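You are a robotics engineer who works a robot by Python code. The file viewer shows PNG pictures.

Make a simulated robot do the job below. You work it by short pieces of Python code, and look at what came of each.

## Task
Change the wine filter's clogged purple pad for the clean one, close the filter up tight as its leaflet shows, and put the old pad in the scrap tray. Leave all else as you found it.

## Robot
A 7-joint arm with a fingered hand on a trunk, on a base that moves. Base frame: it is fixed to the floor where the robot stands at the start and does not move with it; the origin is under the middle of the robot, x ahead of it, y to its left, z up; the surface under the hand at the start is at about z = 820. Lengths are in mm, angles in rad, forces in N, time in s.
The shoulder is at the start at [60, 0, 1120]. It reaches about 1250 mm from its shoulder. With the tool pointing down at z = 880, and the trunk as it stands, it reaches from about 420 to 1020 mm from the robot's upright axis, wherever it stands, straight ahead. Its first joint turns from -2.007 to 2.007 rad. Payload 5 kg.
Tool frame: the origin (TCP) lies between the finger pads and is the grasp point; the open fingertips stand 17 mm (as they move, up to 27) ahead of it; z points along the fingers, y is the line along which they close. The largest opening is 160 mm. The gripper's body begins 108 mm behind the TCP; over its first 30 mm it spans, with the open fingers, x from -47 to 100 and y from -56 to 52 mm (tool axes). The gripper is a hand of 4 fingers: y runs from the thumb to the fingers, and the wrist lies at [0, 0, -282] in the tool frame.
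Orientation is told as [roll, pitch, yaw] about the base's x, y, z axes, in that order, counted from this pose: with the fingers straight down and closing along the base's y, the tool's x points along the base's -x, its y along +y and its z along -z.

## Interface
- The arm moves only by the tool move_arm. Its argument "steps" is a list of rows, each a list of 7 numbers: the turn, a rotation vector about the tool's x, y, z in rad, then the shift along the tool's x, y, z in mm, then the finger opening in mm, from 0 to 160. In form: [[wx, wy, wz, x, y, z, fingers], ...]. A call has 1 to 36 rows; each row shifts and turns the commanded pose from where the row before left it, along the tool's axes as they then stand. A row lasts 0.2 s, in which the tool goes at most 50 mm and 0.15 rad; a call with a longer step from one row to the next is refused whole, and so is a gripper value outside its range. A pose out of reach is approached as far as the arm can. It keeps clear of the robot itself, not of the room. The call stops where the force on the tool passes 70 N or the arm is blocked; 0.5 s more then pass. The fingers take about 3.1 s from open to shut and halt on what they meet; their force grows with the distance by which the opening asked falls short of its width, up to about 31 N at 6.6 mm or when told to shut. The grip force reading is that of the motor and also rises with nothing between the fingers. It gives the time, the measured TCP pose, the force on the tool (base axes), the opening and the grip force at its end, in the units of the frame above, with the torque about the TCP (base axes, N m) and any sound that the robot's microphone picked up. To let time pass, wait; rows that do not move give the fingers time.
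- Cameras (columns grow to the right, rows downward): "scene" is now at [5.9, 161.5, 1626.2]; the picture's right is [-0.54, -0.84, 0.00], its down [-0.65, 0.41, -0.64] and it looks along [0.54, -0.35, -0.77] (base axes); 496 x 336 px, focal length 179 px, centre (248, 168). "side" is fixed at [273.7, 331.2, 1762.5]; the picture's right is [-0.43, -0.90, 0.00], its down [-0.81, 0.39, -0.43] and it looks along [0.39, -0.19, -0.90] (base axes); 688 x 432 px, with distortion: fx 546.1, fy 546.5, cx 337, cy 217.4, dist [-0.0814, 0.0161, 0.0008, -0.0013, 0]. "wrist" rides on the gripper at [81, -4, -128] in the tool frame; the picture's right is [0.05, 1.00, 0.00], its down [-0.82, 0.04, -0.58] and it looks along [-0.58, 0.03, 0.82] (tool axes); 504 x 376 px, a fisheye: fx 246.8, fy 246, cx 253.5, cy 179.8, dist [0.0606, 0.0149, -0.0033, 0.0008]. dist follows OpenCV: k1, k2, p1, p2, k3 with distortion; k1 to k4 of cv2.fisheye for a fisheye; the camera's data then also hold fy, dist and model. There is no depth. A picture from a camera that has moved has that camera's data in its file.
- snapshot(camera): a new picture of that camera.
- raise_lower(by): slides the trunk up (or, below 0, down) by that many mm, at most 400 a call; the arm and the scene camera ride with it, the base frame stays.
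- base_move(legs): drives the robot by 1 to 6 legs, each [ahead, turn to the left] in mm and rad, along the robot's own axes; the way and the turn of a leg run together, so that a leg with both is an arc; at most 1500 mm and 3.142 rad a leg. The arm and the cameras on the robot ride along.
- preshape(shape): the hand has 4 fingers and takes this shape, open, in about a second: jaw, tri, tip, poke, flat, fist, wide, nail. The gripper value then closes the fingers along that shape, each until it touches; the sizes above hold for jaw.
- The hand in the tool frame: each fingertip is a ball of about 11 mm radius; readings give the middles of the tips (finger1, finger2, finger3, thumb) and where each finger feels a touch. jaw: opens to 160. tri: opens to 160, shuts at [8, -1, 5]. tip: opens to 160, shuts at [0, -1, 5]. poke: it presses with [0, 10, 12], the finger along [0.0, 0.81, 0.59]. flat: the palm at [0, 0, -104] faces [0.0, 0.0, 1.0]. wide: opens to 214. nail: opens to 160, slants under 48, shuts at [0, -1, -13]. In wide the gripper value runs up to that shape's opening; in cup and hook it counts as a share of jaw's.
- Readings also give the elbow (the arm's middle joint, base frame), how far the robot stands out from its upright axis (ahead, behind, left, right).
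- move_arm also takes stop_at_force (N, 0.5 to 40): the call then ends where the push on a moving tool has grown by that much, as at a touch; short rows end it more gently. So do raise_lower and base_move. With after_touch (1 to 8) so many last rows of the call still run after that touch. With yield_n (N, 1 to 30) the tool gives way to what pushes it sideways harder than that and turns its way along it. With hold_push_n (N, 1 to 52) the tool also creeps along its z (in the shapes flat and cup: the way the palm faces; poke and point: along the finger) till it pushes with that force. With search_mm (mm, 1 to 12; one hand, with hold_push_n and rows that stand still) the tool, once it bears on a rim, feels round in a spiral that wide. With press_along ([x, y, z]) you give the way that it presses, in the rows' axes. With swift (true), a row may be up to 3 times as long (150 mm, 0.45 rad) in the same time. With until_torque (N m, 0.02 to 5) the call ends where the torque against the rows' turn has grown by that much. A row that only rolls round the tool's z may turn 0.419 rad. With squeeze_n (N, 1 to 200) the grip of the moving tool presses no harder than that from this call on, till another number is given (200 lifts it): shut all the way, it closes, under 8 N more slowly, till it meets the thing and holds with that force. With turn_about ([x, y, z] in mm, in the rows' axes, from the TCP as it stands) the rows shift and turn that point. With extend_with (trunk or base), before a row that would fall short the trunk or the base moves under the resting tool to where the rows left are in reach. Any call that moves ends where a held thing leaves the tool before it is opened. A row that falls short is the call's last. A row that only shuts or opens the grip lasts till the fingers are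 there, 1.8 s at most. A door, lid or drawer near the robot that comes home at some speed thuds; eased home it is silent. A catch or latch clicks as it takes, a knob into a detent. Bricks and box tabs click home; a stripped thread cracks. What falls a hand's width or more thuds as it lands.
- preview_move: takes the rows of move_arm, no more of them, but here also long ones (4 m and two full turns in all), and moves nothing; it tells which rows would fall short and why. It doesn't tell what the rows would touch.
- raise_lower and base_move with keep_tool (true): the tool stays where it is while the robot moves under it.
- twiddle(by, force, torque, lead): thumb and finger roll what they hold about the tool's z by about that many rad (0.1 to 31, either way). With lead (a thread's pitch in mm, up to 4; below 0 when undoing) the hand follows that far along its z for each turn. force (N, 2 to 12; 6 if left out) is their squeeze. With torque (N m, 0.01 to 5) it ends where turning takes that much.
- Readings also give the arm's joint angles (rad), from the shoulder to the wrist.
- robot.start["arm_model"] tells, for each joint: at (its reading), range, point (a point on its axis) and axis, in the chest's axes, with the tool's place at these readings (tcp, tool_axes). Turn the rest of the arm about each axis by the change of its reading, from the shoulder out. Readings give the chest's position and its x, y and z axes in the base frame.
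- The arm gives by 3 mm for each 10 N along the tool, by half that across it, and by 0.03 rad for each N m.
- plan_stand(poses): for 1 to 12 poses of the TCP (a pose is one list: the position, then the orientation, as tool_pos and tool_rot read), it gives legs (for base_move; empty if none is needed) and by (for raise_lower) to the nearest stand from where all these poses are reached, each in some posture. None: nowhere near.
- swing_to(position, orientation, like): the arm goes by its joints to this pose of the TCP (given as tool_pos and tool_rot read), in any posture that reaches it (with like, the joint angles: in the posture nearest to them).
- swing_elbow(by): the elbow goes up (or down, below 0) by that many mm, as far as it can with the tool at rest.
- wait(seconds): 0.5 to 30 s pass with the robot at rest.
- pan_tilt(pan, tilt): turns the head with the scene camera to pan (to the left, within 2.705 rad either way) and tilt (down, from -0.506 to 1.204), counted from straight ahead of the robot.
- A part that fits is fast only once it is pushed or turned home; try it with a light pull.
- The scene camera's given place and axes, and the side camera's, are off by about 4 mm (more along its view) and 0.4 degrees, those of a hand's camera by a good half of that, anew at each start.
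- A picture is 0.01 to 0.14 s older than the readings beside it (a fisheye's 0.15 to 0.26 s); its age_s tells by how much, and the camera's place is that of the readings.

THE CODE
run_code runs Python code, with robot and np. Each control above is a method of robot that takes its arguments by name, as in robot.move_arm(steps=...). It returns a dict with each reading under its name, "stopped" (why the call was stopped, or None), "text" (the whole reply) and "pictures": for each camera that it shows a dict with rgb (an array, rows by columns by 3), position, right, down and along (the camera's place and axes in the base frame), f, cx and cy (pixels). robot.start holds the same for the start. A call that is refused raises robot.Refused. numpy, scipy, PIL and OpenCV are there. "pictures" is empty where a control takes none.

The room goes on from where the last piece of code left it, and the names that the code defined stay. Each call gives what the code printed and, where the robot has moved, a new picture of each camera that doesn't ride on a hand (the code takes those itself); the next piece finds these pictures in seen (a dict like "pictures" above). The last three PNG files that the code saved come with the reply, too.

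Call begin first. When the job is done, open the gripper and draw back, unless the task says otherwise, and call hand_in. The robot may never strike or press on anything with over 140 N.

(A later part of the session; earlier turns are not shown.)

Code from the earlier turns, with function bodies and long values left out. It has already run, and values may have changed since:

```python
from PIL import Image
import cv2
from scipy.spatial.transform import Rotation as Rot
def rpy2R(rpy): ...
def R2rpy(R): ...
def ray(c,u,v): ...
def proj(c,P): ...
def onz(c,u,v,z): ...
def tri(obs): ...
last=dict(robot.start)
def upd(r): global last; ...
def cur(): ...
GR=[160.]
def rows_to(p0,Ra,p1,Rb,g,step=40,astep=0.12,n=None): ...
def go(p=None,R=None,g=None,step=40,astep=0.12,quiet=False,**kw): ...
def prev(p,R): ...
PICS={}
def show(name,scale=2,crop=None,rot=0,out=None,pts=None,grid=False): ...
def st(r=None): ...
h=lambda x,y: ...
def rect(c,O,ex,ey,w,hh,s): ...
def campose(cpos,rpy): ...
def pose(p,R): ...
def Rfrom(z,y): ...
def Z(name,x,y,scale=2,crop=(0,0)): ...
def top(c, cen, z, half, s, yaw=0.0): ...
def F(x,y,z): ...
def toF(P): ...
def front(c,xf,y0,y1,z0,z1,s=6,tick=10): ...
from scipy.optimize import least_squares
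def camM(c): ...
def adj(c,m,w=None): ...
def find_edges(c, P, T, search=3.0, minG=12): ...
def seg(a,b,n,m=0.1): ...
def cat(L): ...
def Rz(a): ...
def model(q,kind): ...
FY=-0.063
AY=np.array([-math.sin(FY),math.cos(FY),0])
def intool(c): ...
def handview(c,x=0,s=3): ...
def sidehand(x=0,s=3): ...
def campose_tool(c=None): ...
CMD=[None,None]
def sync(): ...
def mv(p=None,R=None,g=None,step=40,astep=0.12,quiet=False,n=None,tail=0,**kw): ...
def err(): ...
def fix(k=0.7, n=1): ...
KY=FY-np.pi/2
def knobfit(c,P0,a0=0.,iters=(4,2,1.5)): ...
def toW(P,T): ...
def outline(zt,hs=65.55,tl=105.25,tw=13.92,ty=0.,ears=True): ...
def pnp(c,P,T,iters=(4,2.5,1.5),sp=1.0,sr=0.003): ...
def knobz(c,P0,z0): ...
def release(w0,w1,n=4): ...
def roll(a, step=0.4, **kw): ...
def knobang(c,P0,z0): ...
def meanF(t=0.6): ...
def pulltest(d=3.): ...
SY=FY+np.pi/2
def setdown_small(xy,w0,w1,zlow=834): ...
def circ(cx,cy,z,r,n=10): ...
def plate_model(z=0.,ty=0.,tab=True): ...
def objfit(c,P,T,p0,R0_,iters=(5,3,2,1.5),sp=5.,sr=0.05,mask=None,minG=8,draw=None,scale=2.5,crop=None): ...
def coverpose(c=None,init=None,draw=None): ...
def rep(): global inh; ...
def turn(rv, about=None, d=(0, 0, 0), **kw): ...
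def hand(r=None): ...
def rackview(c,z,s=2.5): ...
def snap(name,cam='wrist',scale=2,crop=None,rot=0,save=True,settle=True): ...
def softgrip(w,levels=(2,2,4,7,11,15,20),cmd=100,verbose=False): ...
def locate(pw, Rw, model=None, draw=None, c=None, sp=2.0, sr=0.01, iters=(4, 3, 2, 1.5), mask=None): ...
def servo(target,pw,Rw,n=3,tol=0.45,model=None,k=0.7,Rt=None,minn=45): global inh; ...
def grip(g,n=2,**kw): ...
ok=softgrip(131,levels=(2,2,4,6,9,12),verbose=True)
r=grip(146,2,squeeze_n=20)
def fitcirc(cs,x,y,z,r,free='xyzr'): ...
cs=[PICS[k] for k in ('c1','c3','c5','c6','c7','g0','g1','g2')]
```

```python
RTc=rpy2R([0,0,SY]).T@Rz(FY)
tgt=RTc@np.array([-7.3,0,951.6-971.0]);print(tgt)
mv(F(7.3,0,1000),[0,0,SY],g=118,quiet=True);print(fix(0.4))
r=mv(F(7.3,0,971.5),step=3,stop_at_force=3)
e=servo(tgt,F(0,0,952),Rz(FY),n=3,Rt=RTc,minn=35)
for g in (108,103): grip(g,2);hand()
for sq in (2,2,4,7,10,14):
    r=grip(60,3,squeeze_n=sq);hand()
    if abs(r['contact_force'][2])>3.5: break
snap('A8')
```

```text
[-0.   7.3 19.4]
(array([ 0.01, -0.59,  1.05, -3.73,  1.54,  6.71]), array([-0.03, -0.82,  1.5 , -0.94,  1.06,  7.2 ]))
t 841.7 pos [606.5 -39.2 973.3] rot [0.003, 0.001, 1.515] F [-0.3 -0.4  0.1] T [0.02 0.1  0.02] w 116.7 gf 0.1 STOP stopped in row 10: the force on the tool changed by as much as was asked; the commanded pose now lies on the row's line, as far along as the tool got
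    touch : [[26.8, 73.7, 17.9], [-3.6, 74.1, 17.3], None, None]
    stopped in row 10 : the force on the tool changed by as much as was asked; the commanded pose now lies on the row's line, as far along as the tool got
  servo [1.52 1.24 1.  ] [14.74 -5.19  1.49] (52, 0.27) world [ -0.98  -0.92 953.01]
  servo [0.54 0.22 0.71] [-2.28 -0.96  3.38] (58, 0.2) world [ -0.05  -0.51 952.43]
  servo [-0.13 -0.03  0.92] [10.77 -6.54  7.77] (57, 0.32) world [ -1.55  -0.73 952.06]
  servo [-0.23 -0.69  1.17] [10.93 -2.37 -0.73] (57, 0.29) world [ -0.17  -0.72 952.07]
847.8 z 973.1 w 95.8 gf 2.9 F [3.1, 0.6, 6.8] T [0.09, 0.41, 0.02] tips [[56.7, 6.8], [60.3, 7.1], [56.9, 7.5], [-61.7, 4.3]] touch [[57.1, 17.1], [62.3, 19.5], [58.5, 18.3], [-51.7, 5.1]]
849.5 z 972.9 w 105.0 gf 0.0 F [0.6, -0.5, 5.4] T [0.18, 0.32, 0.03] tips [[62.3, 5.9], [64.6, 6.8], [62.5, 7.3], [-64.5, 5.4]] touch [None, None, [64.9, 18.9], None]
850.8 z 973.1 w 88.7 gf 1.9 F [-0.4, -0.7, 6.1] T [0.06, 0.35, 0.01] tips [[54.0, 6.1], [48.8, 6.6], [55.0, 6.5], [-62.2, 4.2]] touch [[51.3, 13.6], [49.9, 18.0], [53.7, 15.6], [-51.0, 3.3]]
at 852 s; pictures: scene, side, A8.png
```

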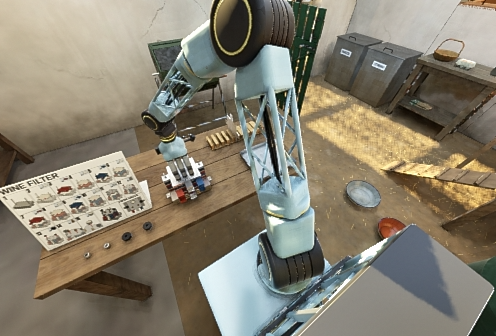

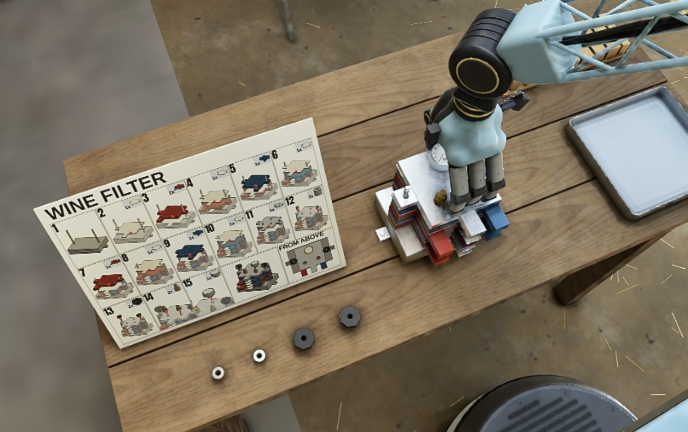

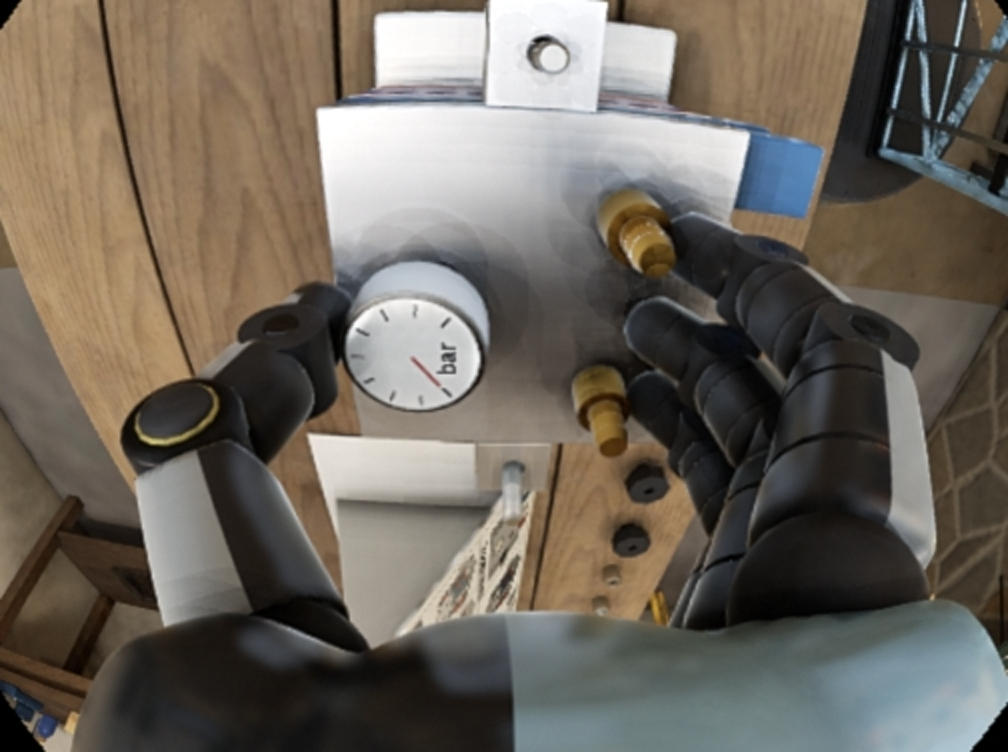

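```python
for i in range(4):
    turn([0,0,0],d=(0,0,1.0));f=meanF(0.5);hand()
    if f[2]<1.2: break
for sq in (3,5,8,11,14,17):
    r=grip(60,3,squeeze_n=sq);hand()
    if abs(r['contact_force'][2])>4: break
RT=RTc;inh=(tgt,RTc);rep()
```

```text
854.7 z 973.2 w 88.6 gf 1.7 F [-1.3, 0.9, 4.2] T [0.05, 0.3, -0.01] tips [[54.0, 6.1], [48.8, 6.6], [55.0, 6.5], [-62.2, 4.2]] touch [[50.5, 12.0], [50.8, 17.8], [52.6, 13.6], [-51.5, 3.4]]
856.1 z 973.5 w 88.6 gf 1.3 F [0.0, 0.2, 1.4] T [0.04, 0.23, -0.01] tips [[54.0, 5.9], [48.8, 6.6], [55.0, 6.5], [-62.2, 4.2]] touch [[49.2, 9.7], [49.7, 17.9], [51.5, 12.6], [-51.0, 4.3]]
857.0 z 973.5 w 88.5 gf 2.7 F [-0.2, -0.7, 0.6] T [0.02, 0.23, -0.03] tips [[54.0, 5.9], [48.8, 6.6], [55.0, 6.5], [-62.2, 4.2]] touch [[49.6, 10.3], [50.1, 18.7], [51.4, 11.6], [-50.7, 4.5]]
857.8 z 973.6 w 88.3 gf 5.1 F [-1.2, 0.3, 2.4] T [0.02, 0.23, 0.01] tips [[54.0, 5.9], [48.4, 5.4], [54.0, 5.5], [-60.9, 5.0]] touch [[48.9, 9.4], [48.8, 17.9], [50.0, 11.0], [-50.5, 4.3]]
858.6 z 973.6 w 87.6 gf 7.3 F [-0.2, 0.2, 1.8] T [0.06, 0.16, 0.0] tips [[54.0, 5.9], [47.7, 6.6], [54.0, 5.5], [-60.9, 5.0]] touch [[47.7, 8.4], [47.3, 17.9], [49.2, 10.4], [-50.3, 3.8]]
859.4 z 973.6 w 86.8 gf 10.6 F [0.3, 0.1, 1.9] T [-0.02, 0.23, 0.05] tips [[53.9, 6.9], [44.3, 5.9], [54.0, 5.5], [-60.9, 5.0]] touch [[48.5, 9.7], [44.8, 18.8], [48.6, 8.8], [-51.2, 4.1]]
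860.2 z 973.6 w 86.5 gf 14.0 F [0.4, -0.6, 2.2] T [0.06, 0.21, -0.02] tips [[54.1, 5.7], [42.7, 5.2], [54.0, 5.5], [-60.0, 3.8]] touch [[46.9, 7.4], None, [48.5, 10.6], [-50.2, 3.9]]
861.0 z 973.5 w 85.3 gf 16.6 F [0.4, 0.0, 1.0] T [0.06, 0.22, -0.01] tips [[54.1, 5.7], [40.9, 5.6], [54.0, 5.5], [-60.0, 3.8]] touch [[47.9, 7.9], None, [47.3, 8.5], [-50.4, 3.7]]
in hand [ 0.42  6.71 19.  ] [-30.47   0.65  -9.1 ] (47, 0.29) | world [ -0.86  -0.24 955.86] [-5.1  36.46  9.83] F [ 1.37 -0.16  1.22] [0.05, 0.19, -0.01]
at 863 s; pictures: scene, side
```

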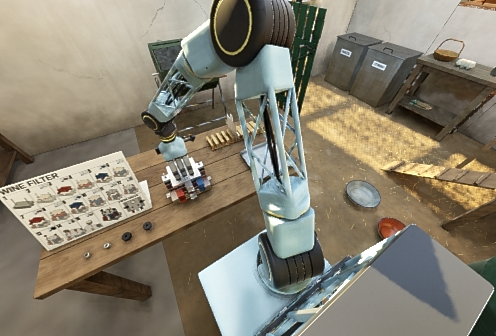

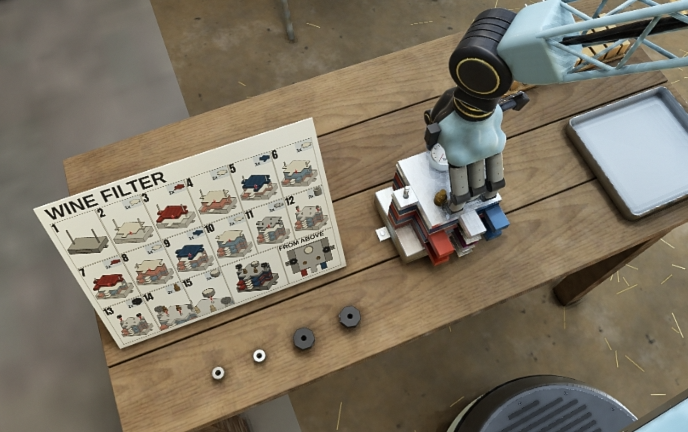

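```python
snap('A9',save=False)
for i in range(6):
    turn([0,0,0],d=(0,0,2));f=meanF(0.5);hand();print('   mean',f)
snap('A10')
snap('sd',cam='side',scale=5,crop=(350,110,540,290))
```

```text
867.3 z 974.5 w 85.3 gf 16.6 F [-1.2, -0.6, -2.6] T [0.05, 0.19, -0.01] tips [[54.1, 5.7], [40.9, 5.6], [54.0, 5.5], [-60.0, 3.8]] touch [[46.8, 7.0], None, [48.1, 7.9], [-49.7, 2.8]]
   mean [ 0.29 -0.15 -1.96]
868.5 z 974.7 w 85.3 gf 17.1 F [-0.1, -0.3, -5.9] T [0.0, 0.06, 0.01] tips [[54.1, 5.7], [40.9, 5.6], [54.0, 5.5], [-60.0, 3.8]] touch [[46.2, 5.9], None, [46.8, 6.1], [-49.8, 4.4]]
   mean [-0.27  0.27 -6.39]
869.7 z 975.7 w 85.4 gf 17.0 F [-0.4, -0.2, -7.8] T [0.0, -0.09, 0.0] tips [[54.1, 5.7], [40.9, 5.6], [54.0, 5.5], [-60.0, 3.8]] touch [[45.9, 6.2], None, [46.9, 6.6], [-50.2, 3.9]]
   mean [ 0.2   0.11 -7.35]
871.1 z 979.2 w 85.3 gf 16.7 F [0.4, 0.3, -6.5] T [-0.03, -0.09, -0.01] tips [[54.1, 5.7], [40.9, 5.6], [54.0, 5.5], [-60.0, 3.8]] touch [[46.1, 6.8], None, [47.6, 5.3], [-49.9, 4.2]]
   mean [-0.1   0.28 -7.57]
872.3 z 981.4 w 85.3 gf 17.0 F [-0.7, -0.1, -7.9] T [-0.01, -0.05, 0.02] tips [[54.1, 5.7], [40.9, 5.6], [54.0, 5.5], [-60.0, 3.8]] touch [[45.9, 5.2], None, [47.1, 5.5], [-50.0, 4.1]]
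   mean [-0.15 -0.05 -7.37]
873.5 z 981.8 w 85.3 gf 16.2 F [0.6, 0.1, -7.5] T [0.01, -0.07, 0.0] tips [[54.1, 5.7], [40.9, 5.6], [54.0, 5.5], [-60.0, 3.8]] touch [[46.4, 6.8], None, [46.9, 5.9], [-50.1, 4.2]]
   mean [ 0.4   0.16 -7.35]
at 875 s; pictures: scene, side, A10.png, sd.png
```

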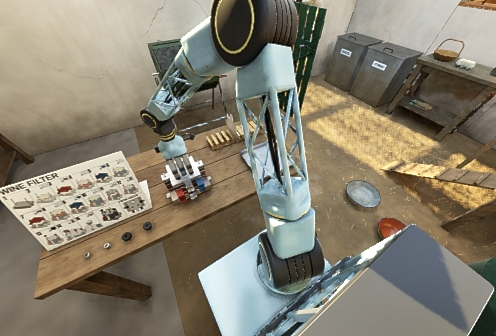

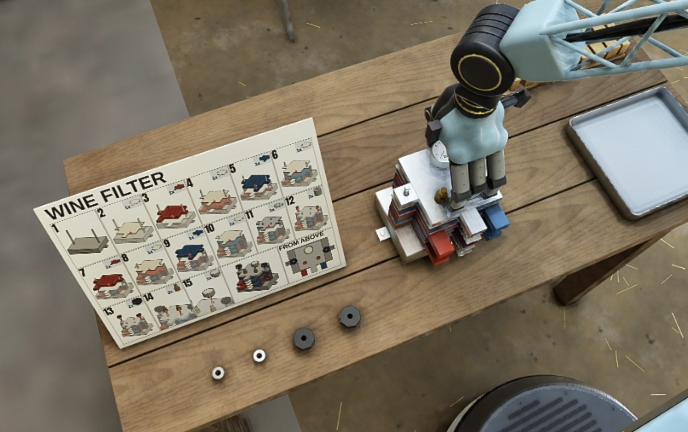

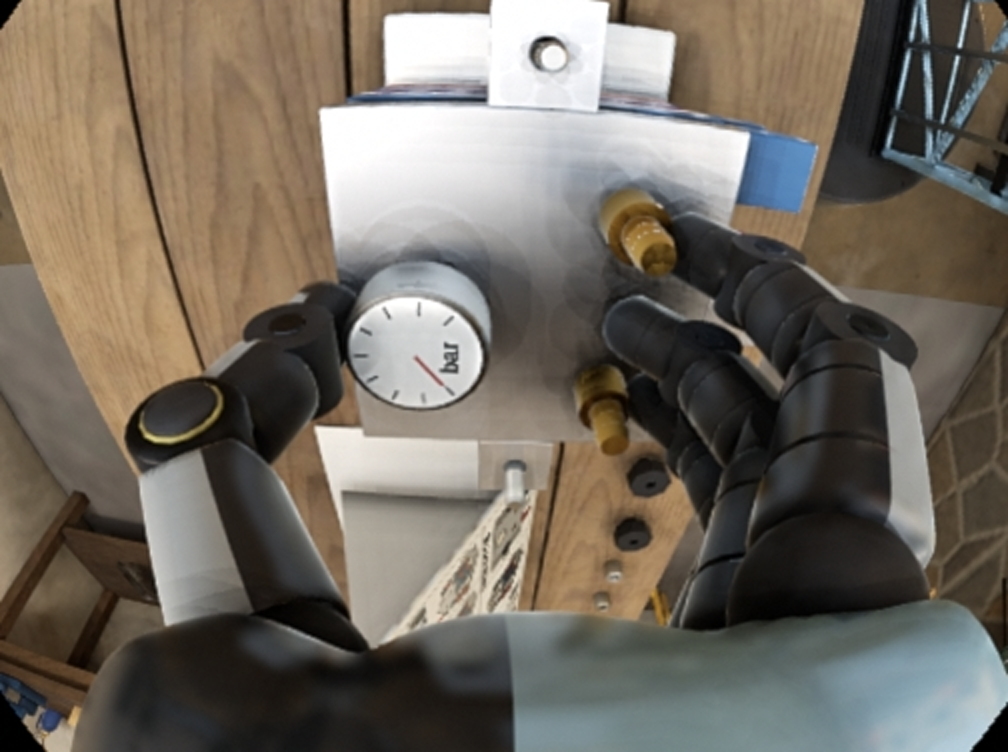

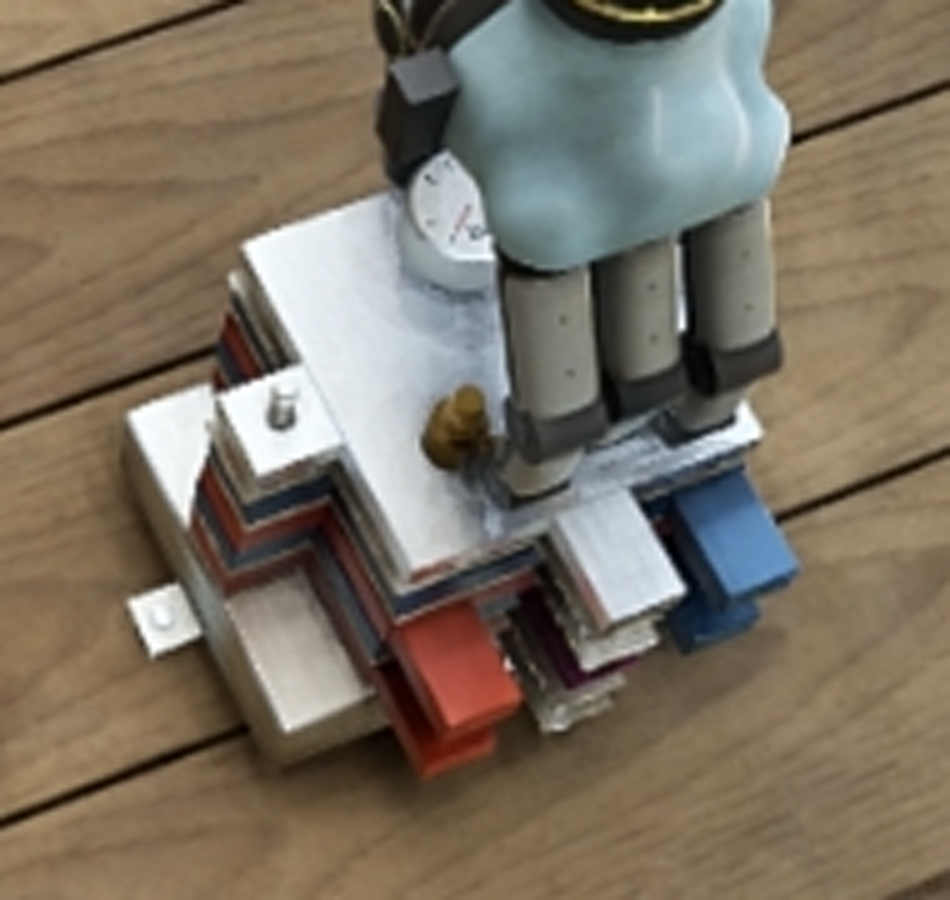

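```python
r=grip(60,3,squeeze_n=20);hand()
def imshift(a,b,box):
    x0,y0,x1,y1=box
    A=cv2.cvtColor(PICS[a]['rgb'],cv2.COLOR_RGB2GRAY).astype(np.float32)[y0:y1,x0:x1];B=cv2.cvtColor(PICS[b]['rgb'],cv2.COLOR_RGB2GRAY).astype(np.float32)[y0:y1,x0:x1]
    W=np.eye(2,3,dtype=np.float32)
    try: _,W=cv2.findTransformECC(A,B,W,cv2.MOTION_TRANSLATION)
    except Exception as e: return None
    return W[:,2]
upd(robot.move_arm(steps=[[0,0,0,0,0,-8,60],[0,0,0,0,0,8,60]]*2));hand()
upd(robot.wait(seconds=5));snap('A11',save=False)
print([imshift('A10','A11',b) for b in [(170,130,250,210),(290,90,335,145),(280,178,315,232)]])
r=mv(CMD[0]+[0,0,45],step=4,stop_at_force=6);hand()
snap('A12');print([imshift('A10','A12',b) for b in [(170,130,250,210),(290,90,335,145),(280,178,315,232)]])
```

```text
877.7 z 981.8 w 85.2 gf 19.7 F [-0.2, -0.3, -8.3] T [0.03, -0.07, 0.01] tips [[53.6, 7.5], [39.4, 5.0], [53.9, 6.6], [-59.0, 2.9]] touch [[47.6, 6.1], None, [47.4, 5.4], [-50.6, 3.4]]
879.1 z 983.5 w 85.2 gf 19.9 F [1.3, 0.2, -7.8] T [-0.01, -0.11, -0.02] tips [[53.6, 7.5], [39.4, 5.0], [54.6, 7.6], [-59.0, 2.9]] touch [[46.8, 6.8], None, [47.5, 6.5], [-48.6, 3.2]]
[array([1.49, 0.27], dtype=float32), array([ 1.35, -0.02], dtype=float32), array([ 0.79, -0.38], dtype=float32)]
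t 888.0 pos [ 605.   -41.4 1027.4] rot [-0.005, 0.003, 1.51] F [-0.4  0.1 -6.5] T [-0.04 -0.13 -0.02] w 85.2 gf 20.6  
    touch : [[32.5, 47.9, 7.2], None, [-33.8, 47.0, 6.4], [0.4, -48.7, 2.8]]
888.0 z 1027.4 w 85.2 gf 20.6 F [-0.4, 0.1, -6.5] T [-0.04, -0.13, -0.02] tips [[53.6, 7.5], [39.4, 5.0], [54.6, 7.6], [-59.0, 2.9]] touch [[47.9, 7.2], None, [47.0, 6.4], [-48.7, 2.8]]
[array([1.58, 0.03], dtype=float32), array([ 1.37, -0.04], dtype=float32), array([ 0.53, -0.7 ], dtype=float32)]
at 889 s; pictures: scene, side, A12.png
```

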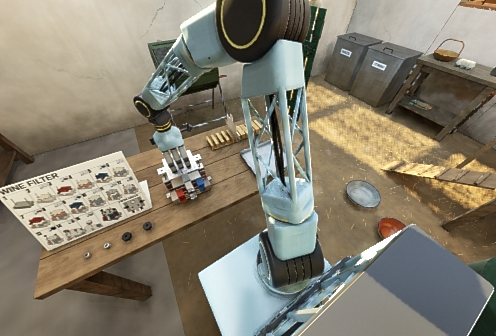

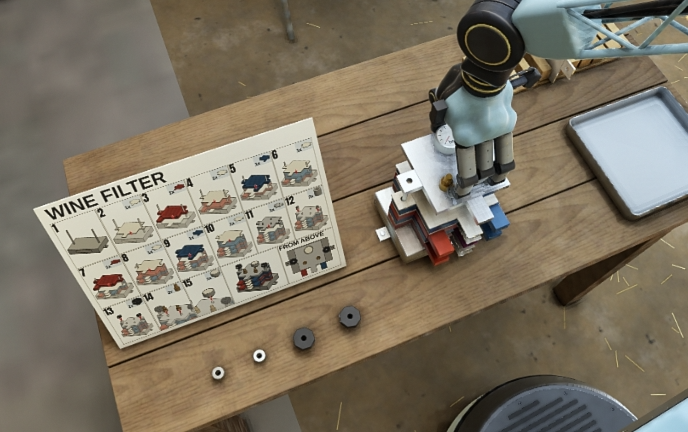

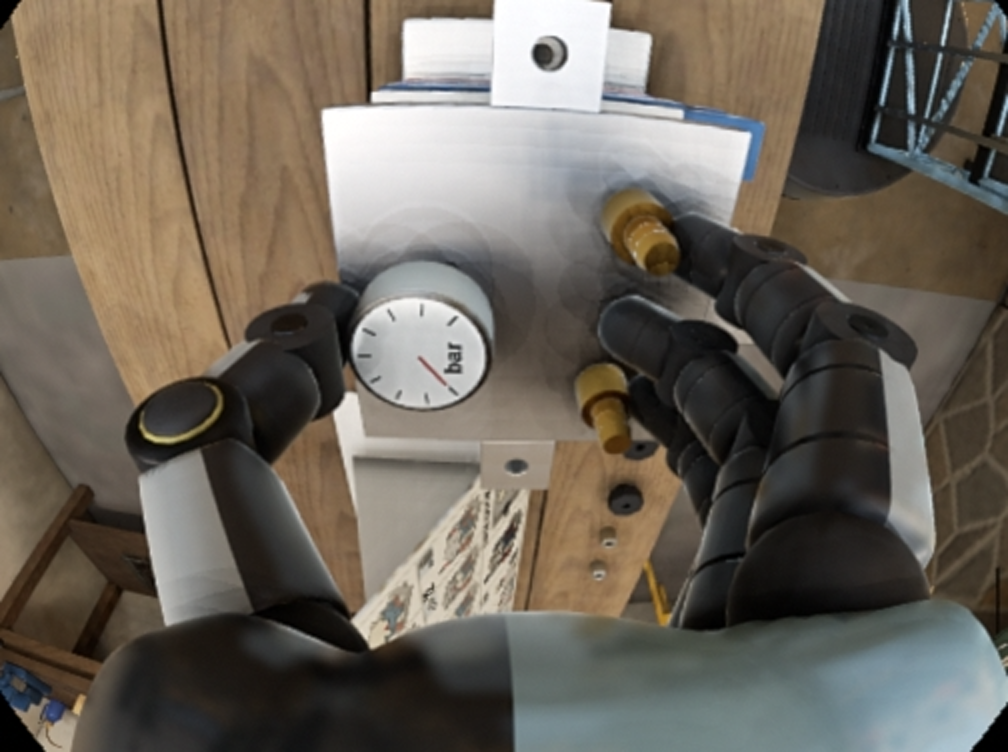

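```python
mv(CMD[0]+[0,0,10],step=5,quiet=True)
mv(F(212,-5,CMD[0][2]),step=15);print(last['joint angles'])
mv(F(212,-5,870),step=15,stop_at_force=4);hand()
r=mv(F(212,-5,845),step=3,stop_at_force=3);
for i in range(12):
    f=meanF(0.5);print(f,last['tool_pos'],last['wrist_torque'])
    if f[2]>-0.8: break
    turn([0,0,0],d=(0,0,-1.5 if f[2]<-4 else -0.8))
hand()
```

```text
t 895.0 pos [ 807.8  -60.7 1036. ] rot [-0.001, 0.003, 1.51] F [-0.2 -0.4 -7. ] T [ 0.01 -0.08 -0.02] w 85.1 gf 20.0  
    touch : [[32.7, 46.7, 7.2], None, [-33.4, 47.0, 5.7], [-0.4, -48.9, 3.8]]
[0.209, 0.778, 0.618, 1.304, -0.456, 1.199, -2.649]
t 902.3 pos [807.1 -61.3 866.4] rot [-0.003, 0.003, 1.51] F [-1.3  0.3 -6.9] T [ 0.01 -0.06 -0.06] w 84.8 gf 19.5  
    touch : [[33.5, 47.9, 6.0], None, [-33.1, 46.6, 5.6], [-0.7, -49.2, 3.2]]
902.3 z 866.4 w 84.8 gf 19.5 F [-1.3, 0.3, -6.9] T [0.01, -0.06, -0.06] tips [[54.1, 6.1], [39.4, 5.0], [55.0, 6.0], [-59.0, 2.9]] touch [[47.9, 6.0], None, [46.6, 5.6], [-49.2, 3.2]]
t 904.7 pos [808.6 -61.4 849.5] rot [0.008, 0.003, 1.507] F [ 0.1 -0.5  0.8] T [ 0.02  0.29 -0.08] w 84.7 gf 19.7 STOP stopped in row 9: the force on the tool changed by as much as was asked; the commanded pose now lies on the row's line, as far along as the tool got
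    touch : [[32.8, 47.2, 6.0], None, [-33.7, 46.9, 5.5], [-0.6, -49.0, 3.6]]
    stopped in row 9 : the force on the tool changed by as much as was asked; the commanded pose now lies on the row's line, as far along as the tool got
[ 0.62 -0.02  1.21] [808.5, -61.4, 849.5] [0.02, 0.32, -0.03]
906.1 z 849.5 w 84.7 gf 20.4 F [0.6, -0.6, 1.5] T [0.02, 0.32, -0.03] tips [[54.1, 6.1], [39.4, 5.0], [54.6, 5.7], [-59.0, 2.9]] touch [[47.8, 5.8], None, [47.7, 6.6], [-50.2, 3.7]]
at 906 s; pictures: scene, side
```

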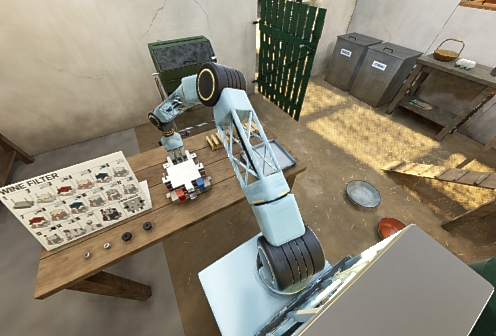

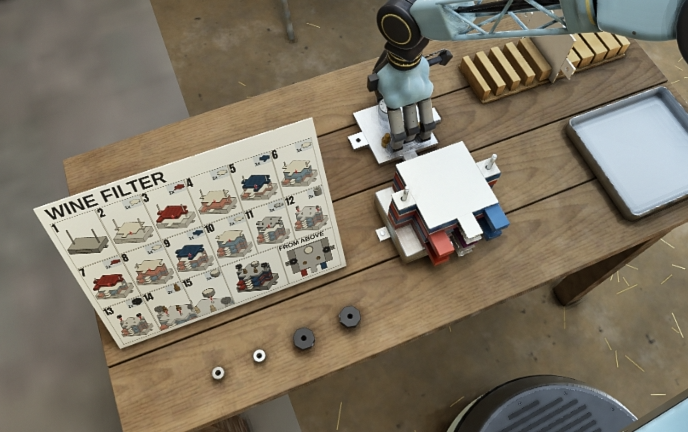

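```python
COVER_TCP=(CMD[0].copy(),CMD[1].copy())
r=grip(112,3);hand()
mv(CMD[0]+[0,0,70],step=12,stop_at_force=5)
c=snap('cv',save=False)
p_,R_,pt,Rt_,qq=locate(F(204.7,-5,830),Rz(FY),c=c,draw='d0',sp=3,sr=0.02,iters=(6,4,2,1.5));print(toF(p_),Rot.from_matrix(Rz(-FY)@R_).as_rotvec()*1e3,qq);COVP=(p_,R_)
mv(F(212,-5,1040),quiet=True)
mv(F(100,10,1050),[0,0,0],quiet=True)
mv(F(1,29,1020),[0,0,KY],g=146);print(fix(0.4))
RT=rpy2R([0,0,KY]).T@Rz(FY)
p_,R_,pt,Rt_,qq=locate(F(0,0,940.8),Rz(FY),draw='d');print(toF(p_),Rot.from_matrix(Rz(-FY)@R_).as_rotvec()*1e3,qq)
```

```text
910.2 z 849.4 w 113.4 gf 0.1 F [-0.6, 0.4, 0.6] T [-0.02, 0.02, 0.01] tips [[67.3, 6.3], [66.6, 6.4], [67.3, 5.7], [-69.0, 3.7]] touch [None, None, [71.0, 17.9], None]
t 913.5 pos [807.4 -60.2 919.8] rot [0.0, 0.005, 1.509] F [ 0.1 -0.2 -0.2] T [ 0.01  0.   -0.01] w 113.1 gf 0.1  
[204.03  -5.89 830.17] [-1.98 -2.98  2.03] (81, 0.15)
t 921.4 pos [ 599.3  -11.2 1017.8] rot [0.012, -0.001, -1.637] F [ 0.4  0.2 -0.3] T [-0.02 -0.02  0.  ] w 145.0 gf 0.0  
(array([-2.34,  0.41, -0.24,  3.68,  0.67,  1.07]), array([-1.06, -0.06, -1.4 ,  0.87, -2.06, -1.2 ]))
[  0.71   2.04 941.76] [-1.54 -3.57  3.08] (83, 0.15)
at 924 s; pictures: scene, side, d0.png, d.png
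```

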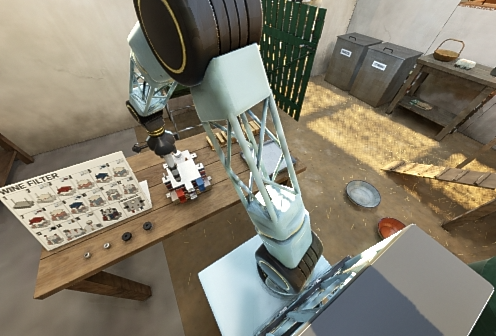

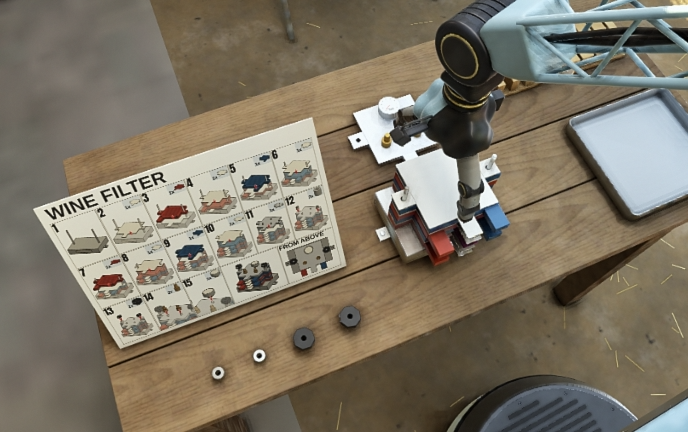

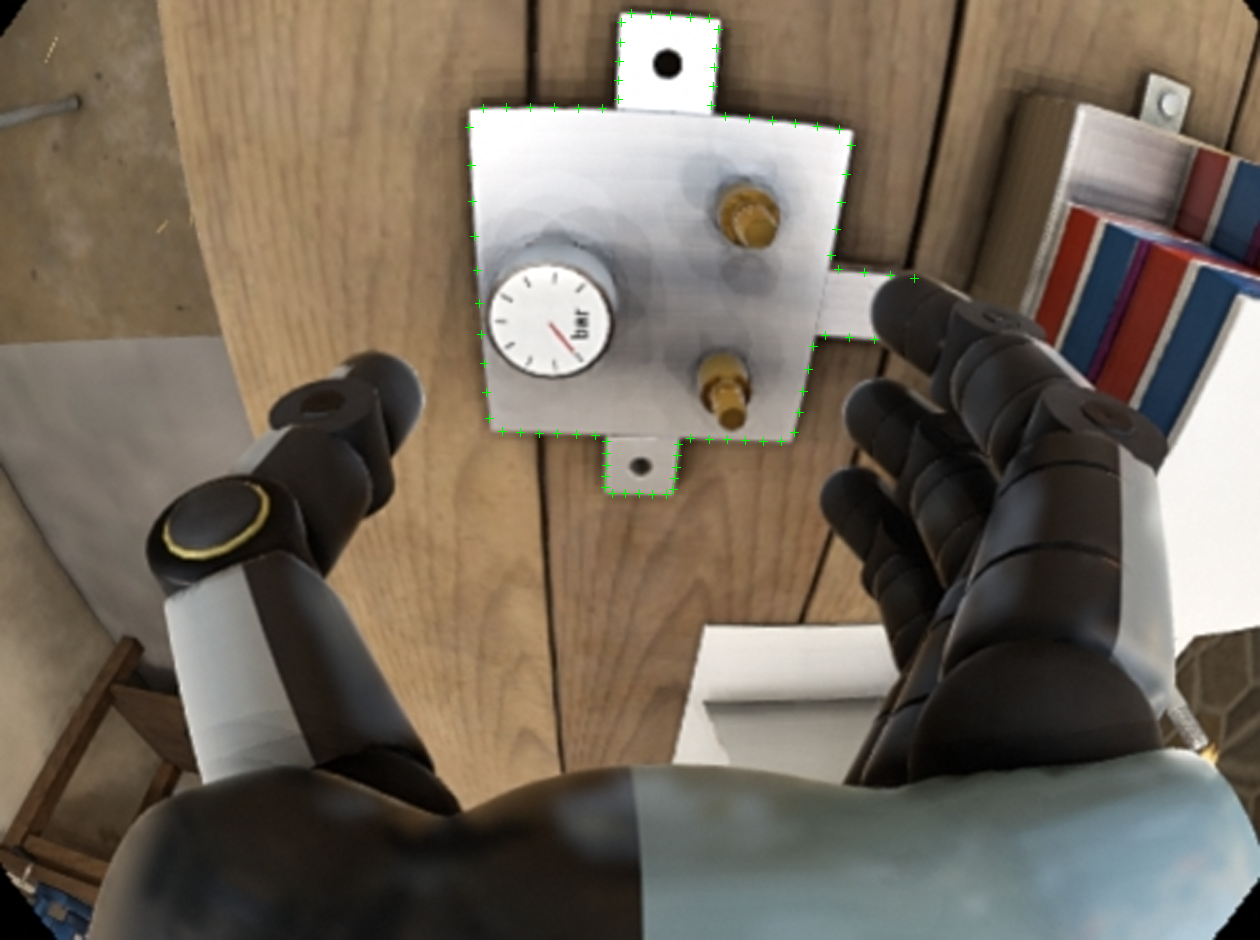

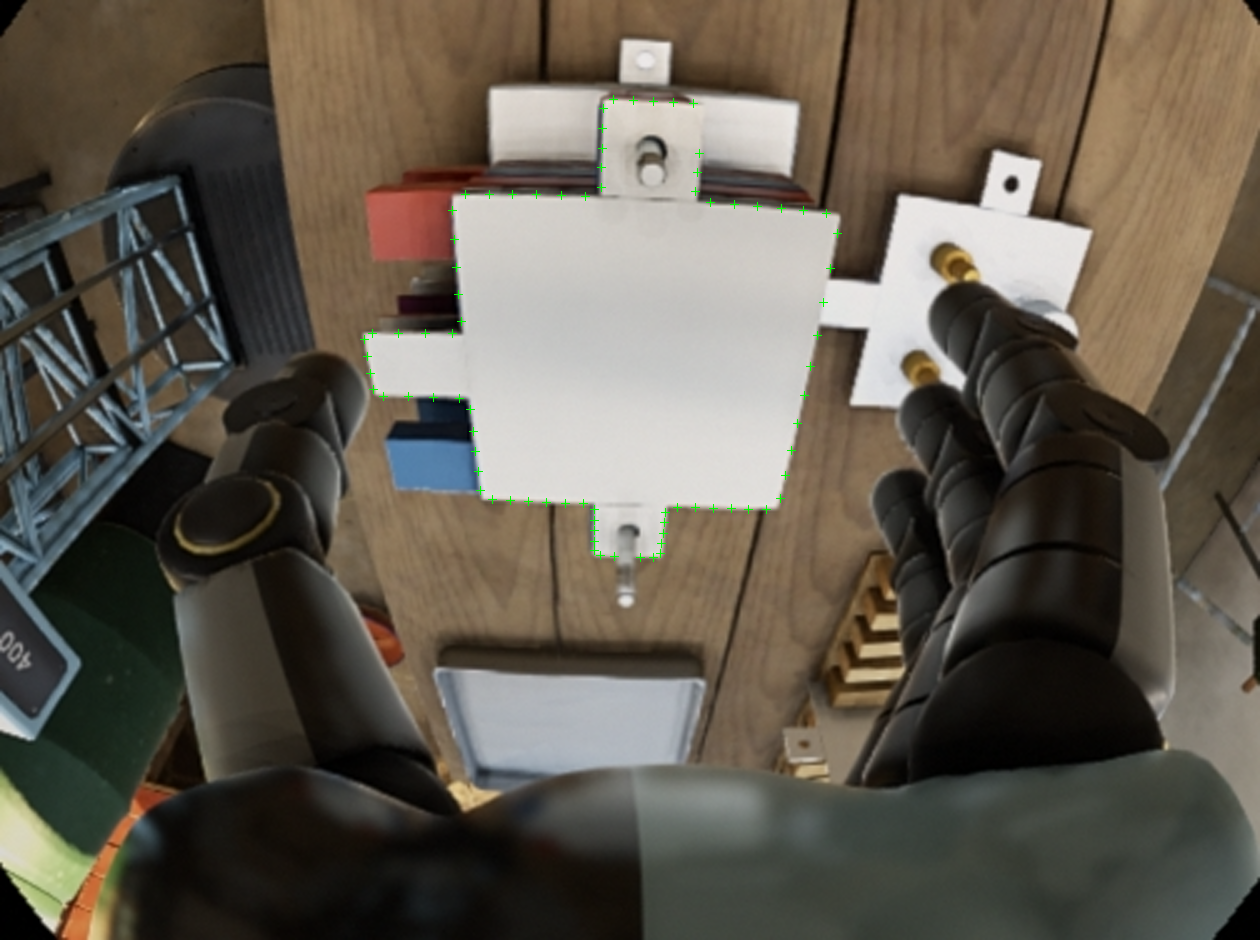

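```python
Rg=Rot.from_rotvec(AY*-0.012).as_matrix()@rpy2R([0,0,KY])
mv(F(1,28,965),Rg,quiet=True,stop_at_force=3)
r=mv(F(1,28,935),step=3,stop_at_force=3)
e=servo([-28,-1.2,-6.0],F(0,0,941),Rz(FY),n=4)
ok=softgrip(132,levels=(2,2,4,6,8,10),verbose=True)
rep()
```

```text
t 929.2 pos [597.6 -11.8 934.7] rot [0.012, 0.005, -1.633] F [ 0.  -0.2 -0.7] T [0.   0.   0.07] w 145.0 gf 0.1 STOP stopped in row 10: the force on the tool changed by as much as was asked; the commanded pose now lies on the row's line, as far along as the tool got
    touch : [None, None, None, [7.8, -94.8, 14.5]]
    stopped in row 10 : the force on the tool changed by as much as was asked; the commanded pose now lies on the row's line, as far along as the tool got
  servo [1.21 2.73 0.94] [  8.98 -11.89  -2.5 ] (75, 0.21) world [  1.03   1.84 940.88]
  servo [1.03 0.85 0.73] [  6.48 -12.11  -0.92] (74, 0.21) world [  0.36   2.04 940.26]
  servo [0.32 0.22 0.71] [  8.19 -11.76   1.53] (74, 0.19) world [  1.35   2.18 940.44]
  servo [ 0.52  0.47 -0.7 ] [ 8.23 -7.22  3.89] (74, 0.19) world [  2.21   1.76 939.59]
  servo [-0.58 -0.28 -0.27] [  5.77 -12.52   1.85] (71, 0.23) world [  1.33   2.94 939.57]
937.7 z 934.9 w 121.6 gf 1.8 F [1.9, -2.0, 1.8] T [0.13, -0.07, 0.08] tips [[70.9, 6.4], [71.1, 5.6], [70.4, 6.2], [-76.7, 4.0]] touch [None, None, None, [-68.7, 2.7]]
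938.7 z 935.2 w 121.7 gf 2.3 F [0.2, -1.0, 1.2] T [-0.06, -0.04, 0.09] tips [[70.1, 7.4], [70.4, 6.2], [70.3, 6.3], [-76.2, 4.1]] touch [[64.0, 6.2], [64.6, 5.5], [63.6, 6.5], [-74.2, 6.5]]
940.0 z 935.0 w 120.1 gf 4.2 F [-0.1, -1.1, 3.5] T [0.0, 0.04, 0.13] tips [[69.1, 5.4], [70.4, 6.2], [69.7, 6.2], [-75.0, 3.8]] touch [[64.3, 5.5], [64.3, 6.5], [63.7, 6.1], [-70.7, 4.0]]
940.7 z 933.6 w 120.3 gf 5.7 F [0.5, -1.4, 1.9] T [-0.04, -0.02, 0.07] tips [[69.1, 5.4], [70.4, 6.2], [69.0, 7.1], [-75.0, 3.8]] touch [[64.0, 5.5], [63.3, 6.2], [63.0, 7.7], [-70.3, 3.4]]
941.6 z 933.7 w 119.5 gf 8.3 F [-0.1, -1.5, 3.2] T [-0.06, -0.04, 0.06] tips [[69.8, 6.7], [70.4, 6.2], [70.2, 6.5], [-75.0, 3.8]] touch [[63.5, 7.2], [64.1, 6.4], [63.4, 5.7], [-70.3, 3.2]]
942.3 z 933.9 w 119.5 gf 9.9 F [0.6, -1.5, 2.7] T [-0.04, -0.02, 0.12] tips [[69.8, 6.7], [69.1, 5.8], [68.9, 5.9], [-75.0, 3.8]] touch [[64.0, 6.3], [63.6, 6.1], [63.7, 5.5], [-69.9, 2.6]]
942.3 z 933.9 w 119.5 gf 9.9 F [0.6, -1.5, 2.7] T [-0.04, -0.02, 0.12] tips [[69.8, 6.7], [69.1, 5.8], [68.9, 5.9], [-75.0, 3.8]] touch [[64.0, 6.3], [63.6, 6.1], [63.7, 5.5], [-69.9, 2.6]]
in hand [-30.13  -1.69  -5.88] [  9.14 -13.18   0.02] (72, 0.24) | world [  1.44   1.27 939.6 ] [-7.04 -5.04  4.87] F [-0.05 -1.64  2.45] [-0.02, -0.02, 0.12]
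at 944 s; pictures: scene, side
```

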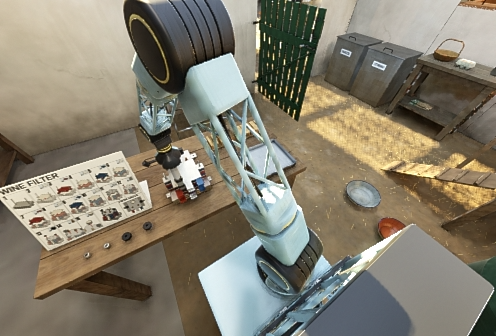

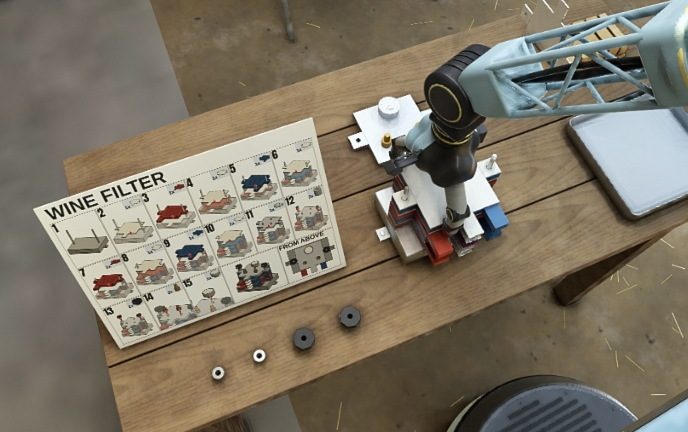

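```python
for i in range(5):
    turn([0,0,0],d=(0,0,2));hand();rep()
snap('B1')
```

```text
944.8 z 935.5 w 119.8 gf 10.6 F [-0.7, -2.3, -1.0] T [-0.02, -0.02, 0.16] tips [[69.8, 6.7], [69.1, 5.8], [68.9, 5.9], [-75.0, 3.8]] touch [[64.3, 7.2], [64.7, 6.6], [64.2, 5.9], [-70.1, 3.5]]
in hand [-30.79  -1.42  -4.81] [15.76 -6.93  3.04] (74, 0.22) | world [  1.58  -0.42 940.11] [-4.98 -0.14  0.1 ] F [-0.03 -0.67  0.53] [-0.02, -0.05, 0.15]
946.9 z 936.1 w 118.3 gf 10.3 F [-0.3, -0.3, -1.0] T [0.03, -0.02, 0.11] tips [[68.8, 6.2], [69.1, 5.8], [68.9, 5.9], [-74.6, 4.1]] touch [[64.1, 6.0], [63.9, 6.7], [64.2, 6.7], [-68.8, 3.2]]
in hand [-30.65  -1.49  -4.51] [15.01  1.17 -0.88] (72, 0.15) | world [  0.65  -0.13 941.64] [5.33 1.12 1.16] F [-0.59 -1.18 -2.2 ] [0.02, -0.05, 0.13]
949.0 z 940.8 w 118.3 gf 10.2 F [-0.4, -0.3, -2.7] T [0.09, -0.03, -0.02] tips [[68.8, 6.2], [69.1, 5.8], [68.9, 5.9], [-74.6, 4.1]] touch [[63.8, 5.5], [63.6, 4.6], [63.9, 6.0], [-68.3, 1.0]]
in hand [-30.61  -1.41  -4.  ] [15.34  8.44 -3.51] (73, 0.2) | world [  0.44   0.92 942.46] [16.04 -0.3   1.4 ] F [-0.8   0.15 -2.15] [0.07, -0.02, 0.01]
951.1 z 939.9 w 118.3 gf 10.0 F [-2.1, 0.1, -2.0] T [0.07, -0.02, 0.01] tips [[68.8, 6.2], [69.1, 5.8], [68.9, 5.9], [-74.6, 4.1]] touch [[63.6, 6.7], [63.5, 5.9], [63.7, 5.4], [-68.9, 0.9]]
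in hand [-30.59  -1.4   -4.04] [16.86  9.12 -2.66] (70, 0.2) | world [  1.29   0.05 945.7 ] [14.    2.52  1.98] F [-0.3  -0.27 -2.33] [0.05, -0.01, 0.0]
953.2 z 942.6 w 118.3 gf 9.7 F [-1.3, -0.3, -2.1] T [0.08, -0.04, 0.01] tips [[68.8, 6.2], [69.1, 5.8], [68.9, 5.9], [-74.6, 4.1]] touch [[64.2, 5.4], [63.8, 6.6], [63.9, 6.0], [-67.6, 0.8]]
in hand [-30.64  -1.38  -4.  ] [17.93  9.67 -2.37] (71, 0.21) | world [  1.72   0.18 946.43] [16.61  2.94  0.21] F [-0.63 -0.28 -1.94] [0.1, -0.02, 0.0]
at 955 s; pictures: scene, side, B1.png
```

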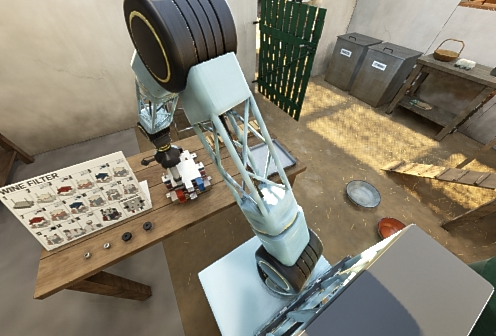

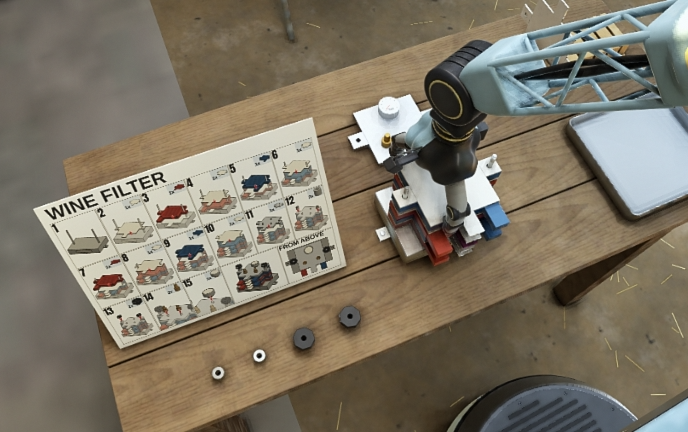

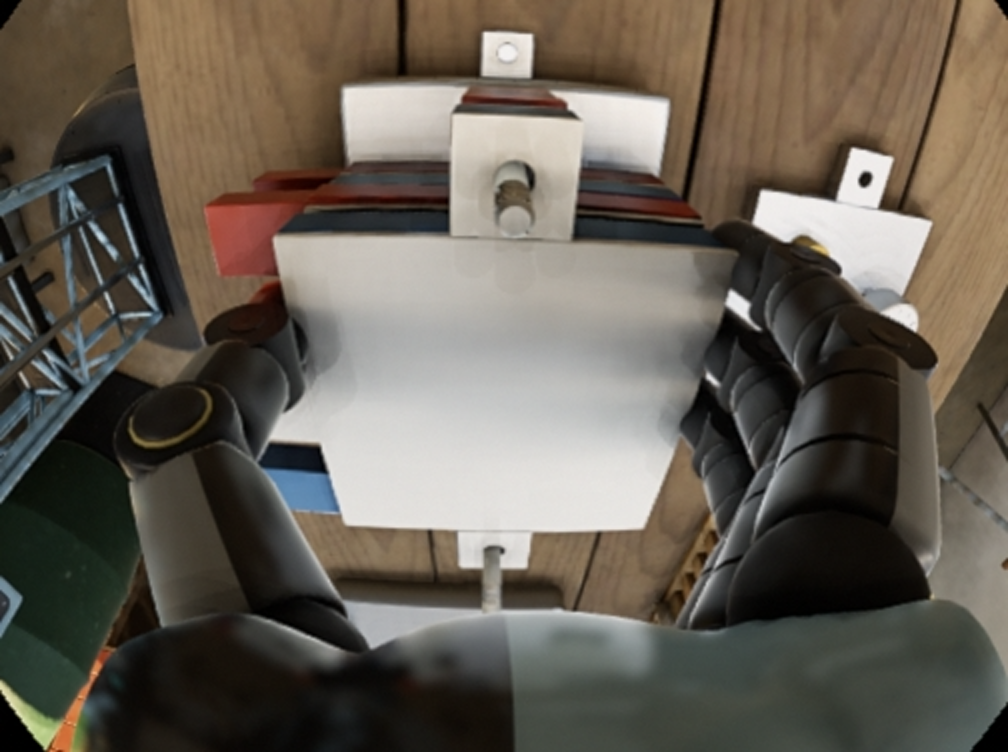

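```python
turn([-0.012,0,0]);
upd(robot.move_arm(steps=[[0,0,0,0,0,-10,100],[0,0,0,0,0,10,100]]*2));hand()
upd(robot.wait(seconds=5));rep()
r=mv(CMD[0]+[0,0,25],step=4,stop_at_force=3);rep()
if not r['stopped']:
    r=mv(CMD[0]+[0,0,30],step=4,stop_at_force=3);rep();hand()
snap('B2')
snap('sd',cam='side',scale=5,crop=(350,110,540,290))
```

```text
957.1 z 944.9 w 118.0 gf 10.2 F [-2.0, -0.2, -2.6] T [0.05, -0.03, 0.02] tips [[68.8, 6.2], [68.6, 7.0], [68.9, 5.9], [-74.6, 4.1]] touch [[64.0, 5.8], [64.0, 6.3], [63.6, 6.5], [-67.5, 0.6]]
in hand [-30.06  -1.77  -4.12] [10.19 16.93 -2.77] (72, 0.23) | world [  0.43   0.93 948.36] [ 9.41 -5.43  1.09] F [-0.79  0.14 -2.11] [0.09, -0.03, 0.02]
t 965.6 pos [602.3 -10.  968.7] rot [0.015, -0.008, -1.635] F [ 0.   0.4 -1.8] T [ 0.11 -0.06 -0.01] w 117.3 gf 9.9  
    touch : [[30.0, 64.0, 5.5], [0.3, 64.3, 6.1], [-30.5, 64.0, 5.9], [-0.2, -68.0, -0.2]]
in hand [-30.11  -1.24  -3.86] [ 8.86 10.17 -4.15] (68, 0.16) | world [  1.07   0.87 973.41] [ 1.8  -8.27  1.77] F [-0.36  0.13 -2.44] [0.05, 0.0, 0.0]
t 969.1 pos [602.3  -8.4 999.4] rot [0.017, -0.008, -1.635] F [ 0.1 -0.6 -1.2] T [ 0.08 -0.03  0.03] w 117.3 gf 9.7  
    touch : [[30.3, 64.3, 5.6], [0.1, 64.7, 5.8], [-30.5, 63.6, 6.0], [-0.5, -67.7, -0.4]]
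in hand [-30.08  -0.92  -3.92] [10.88 14.66 -1.9 ] (69, 0.19) | world [  -0.18    1.65 1002.74] [ 6.57 -3.78 -1.54] F [ 0.   -0.51 -2.07] [0.08, -0.06, -0.01]
970.8 z 998.8 w 118.0 gf 10.1 F [-0.2, -0.1, -1.7] T [0.08, -0.06, -0.01] tips [[68.8, 6.2], [69.4, 5.8], [68.9, 5.9], [-74.6, 4.1]] touch [[64.2, 5.8], [63.6, 6.6], [64.4, 4.9], [-68.6, -0.4]]
at 971 s; pictures: scene, side, B2.png, sd.png
```

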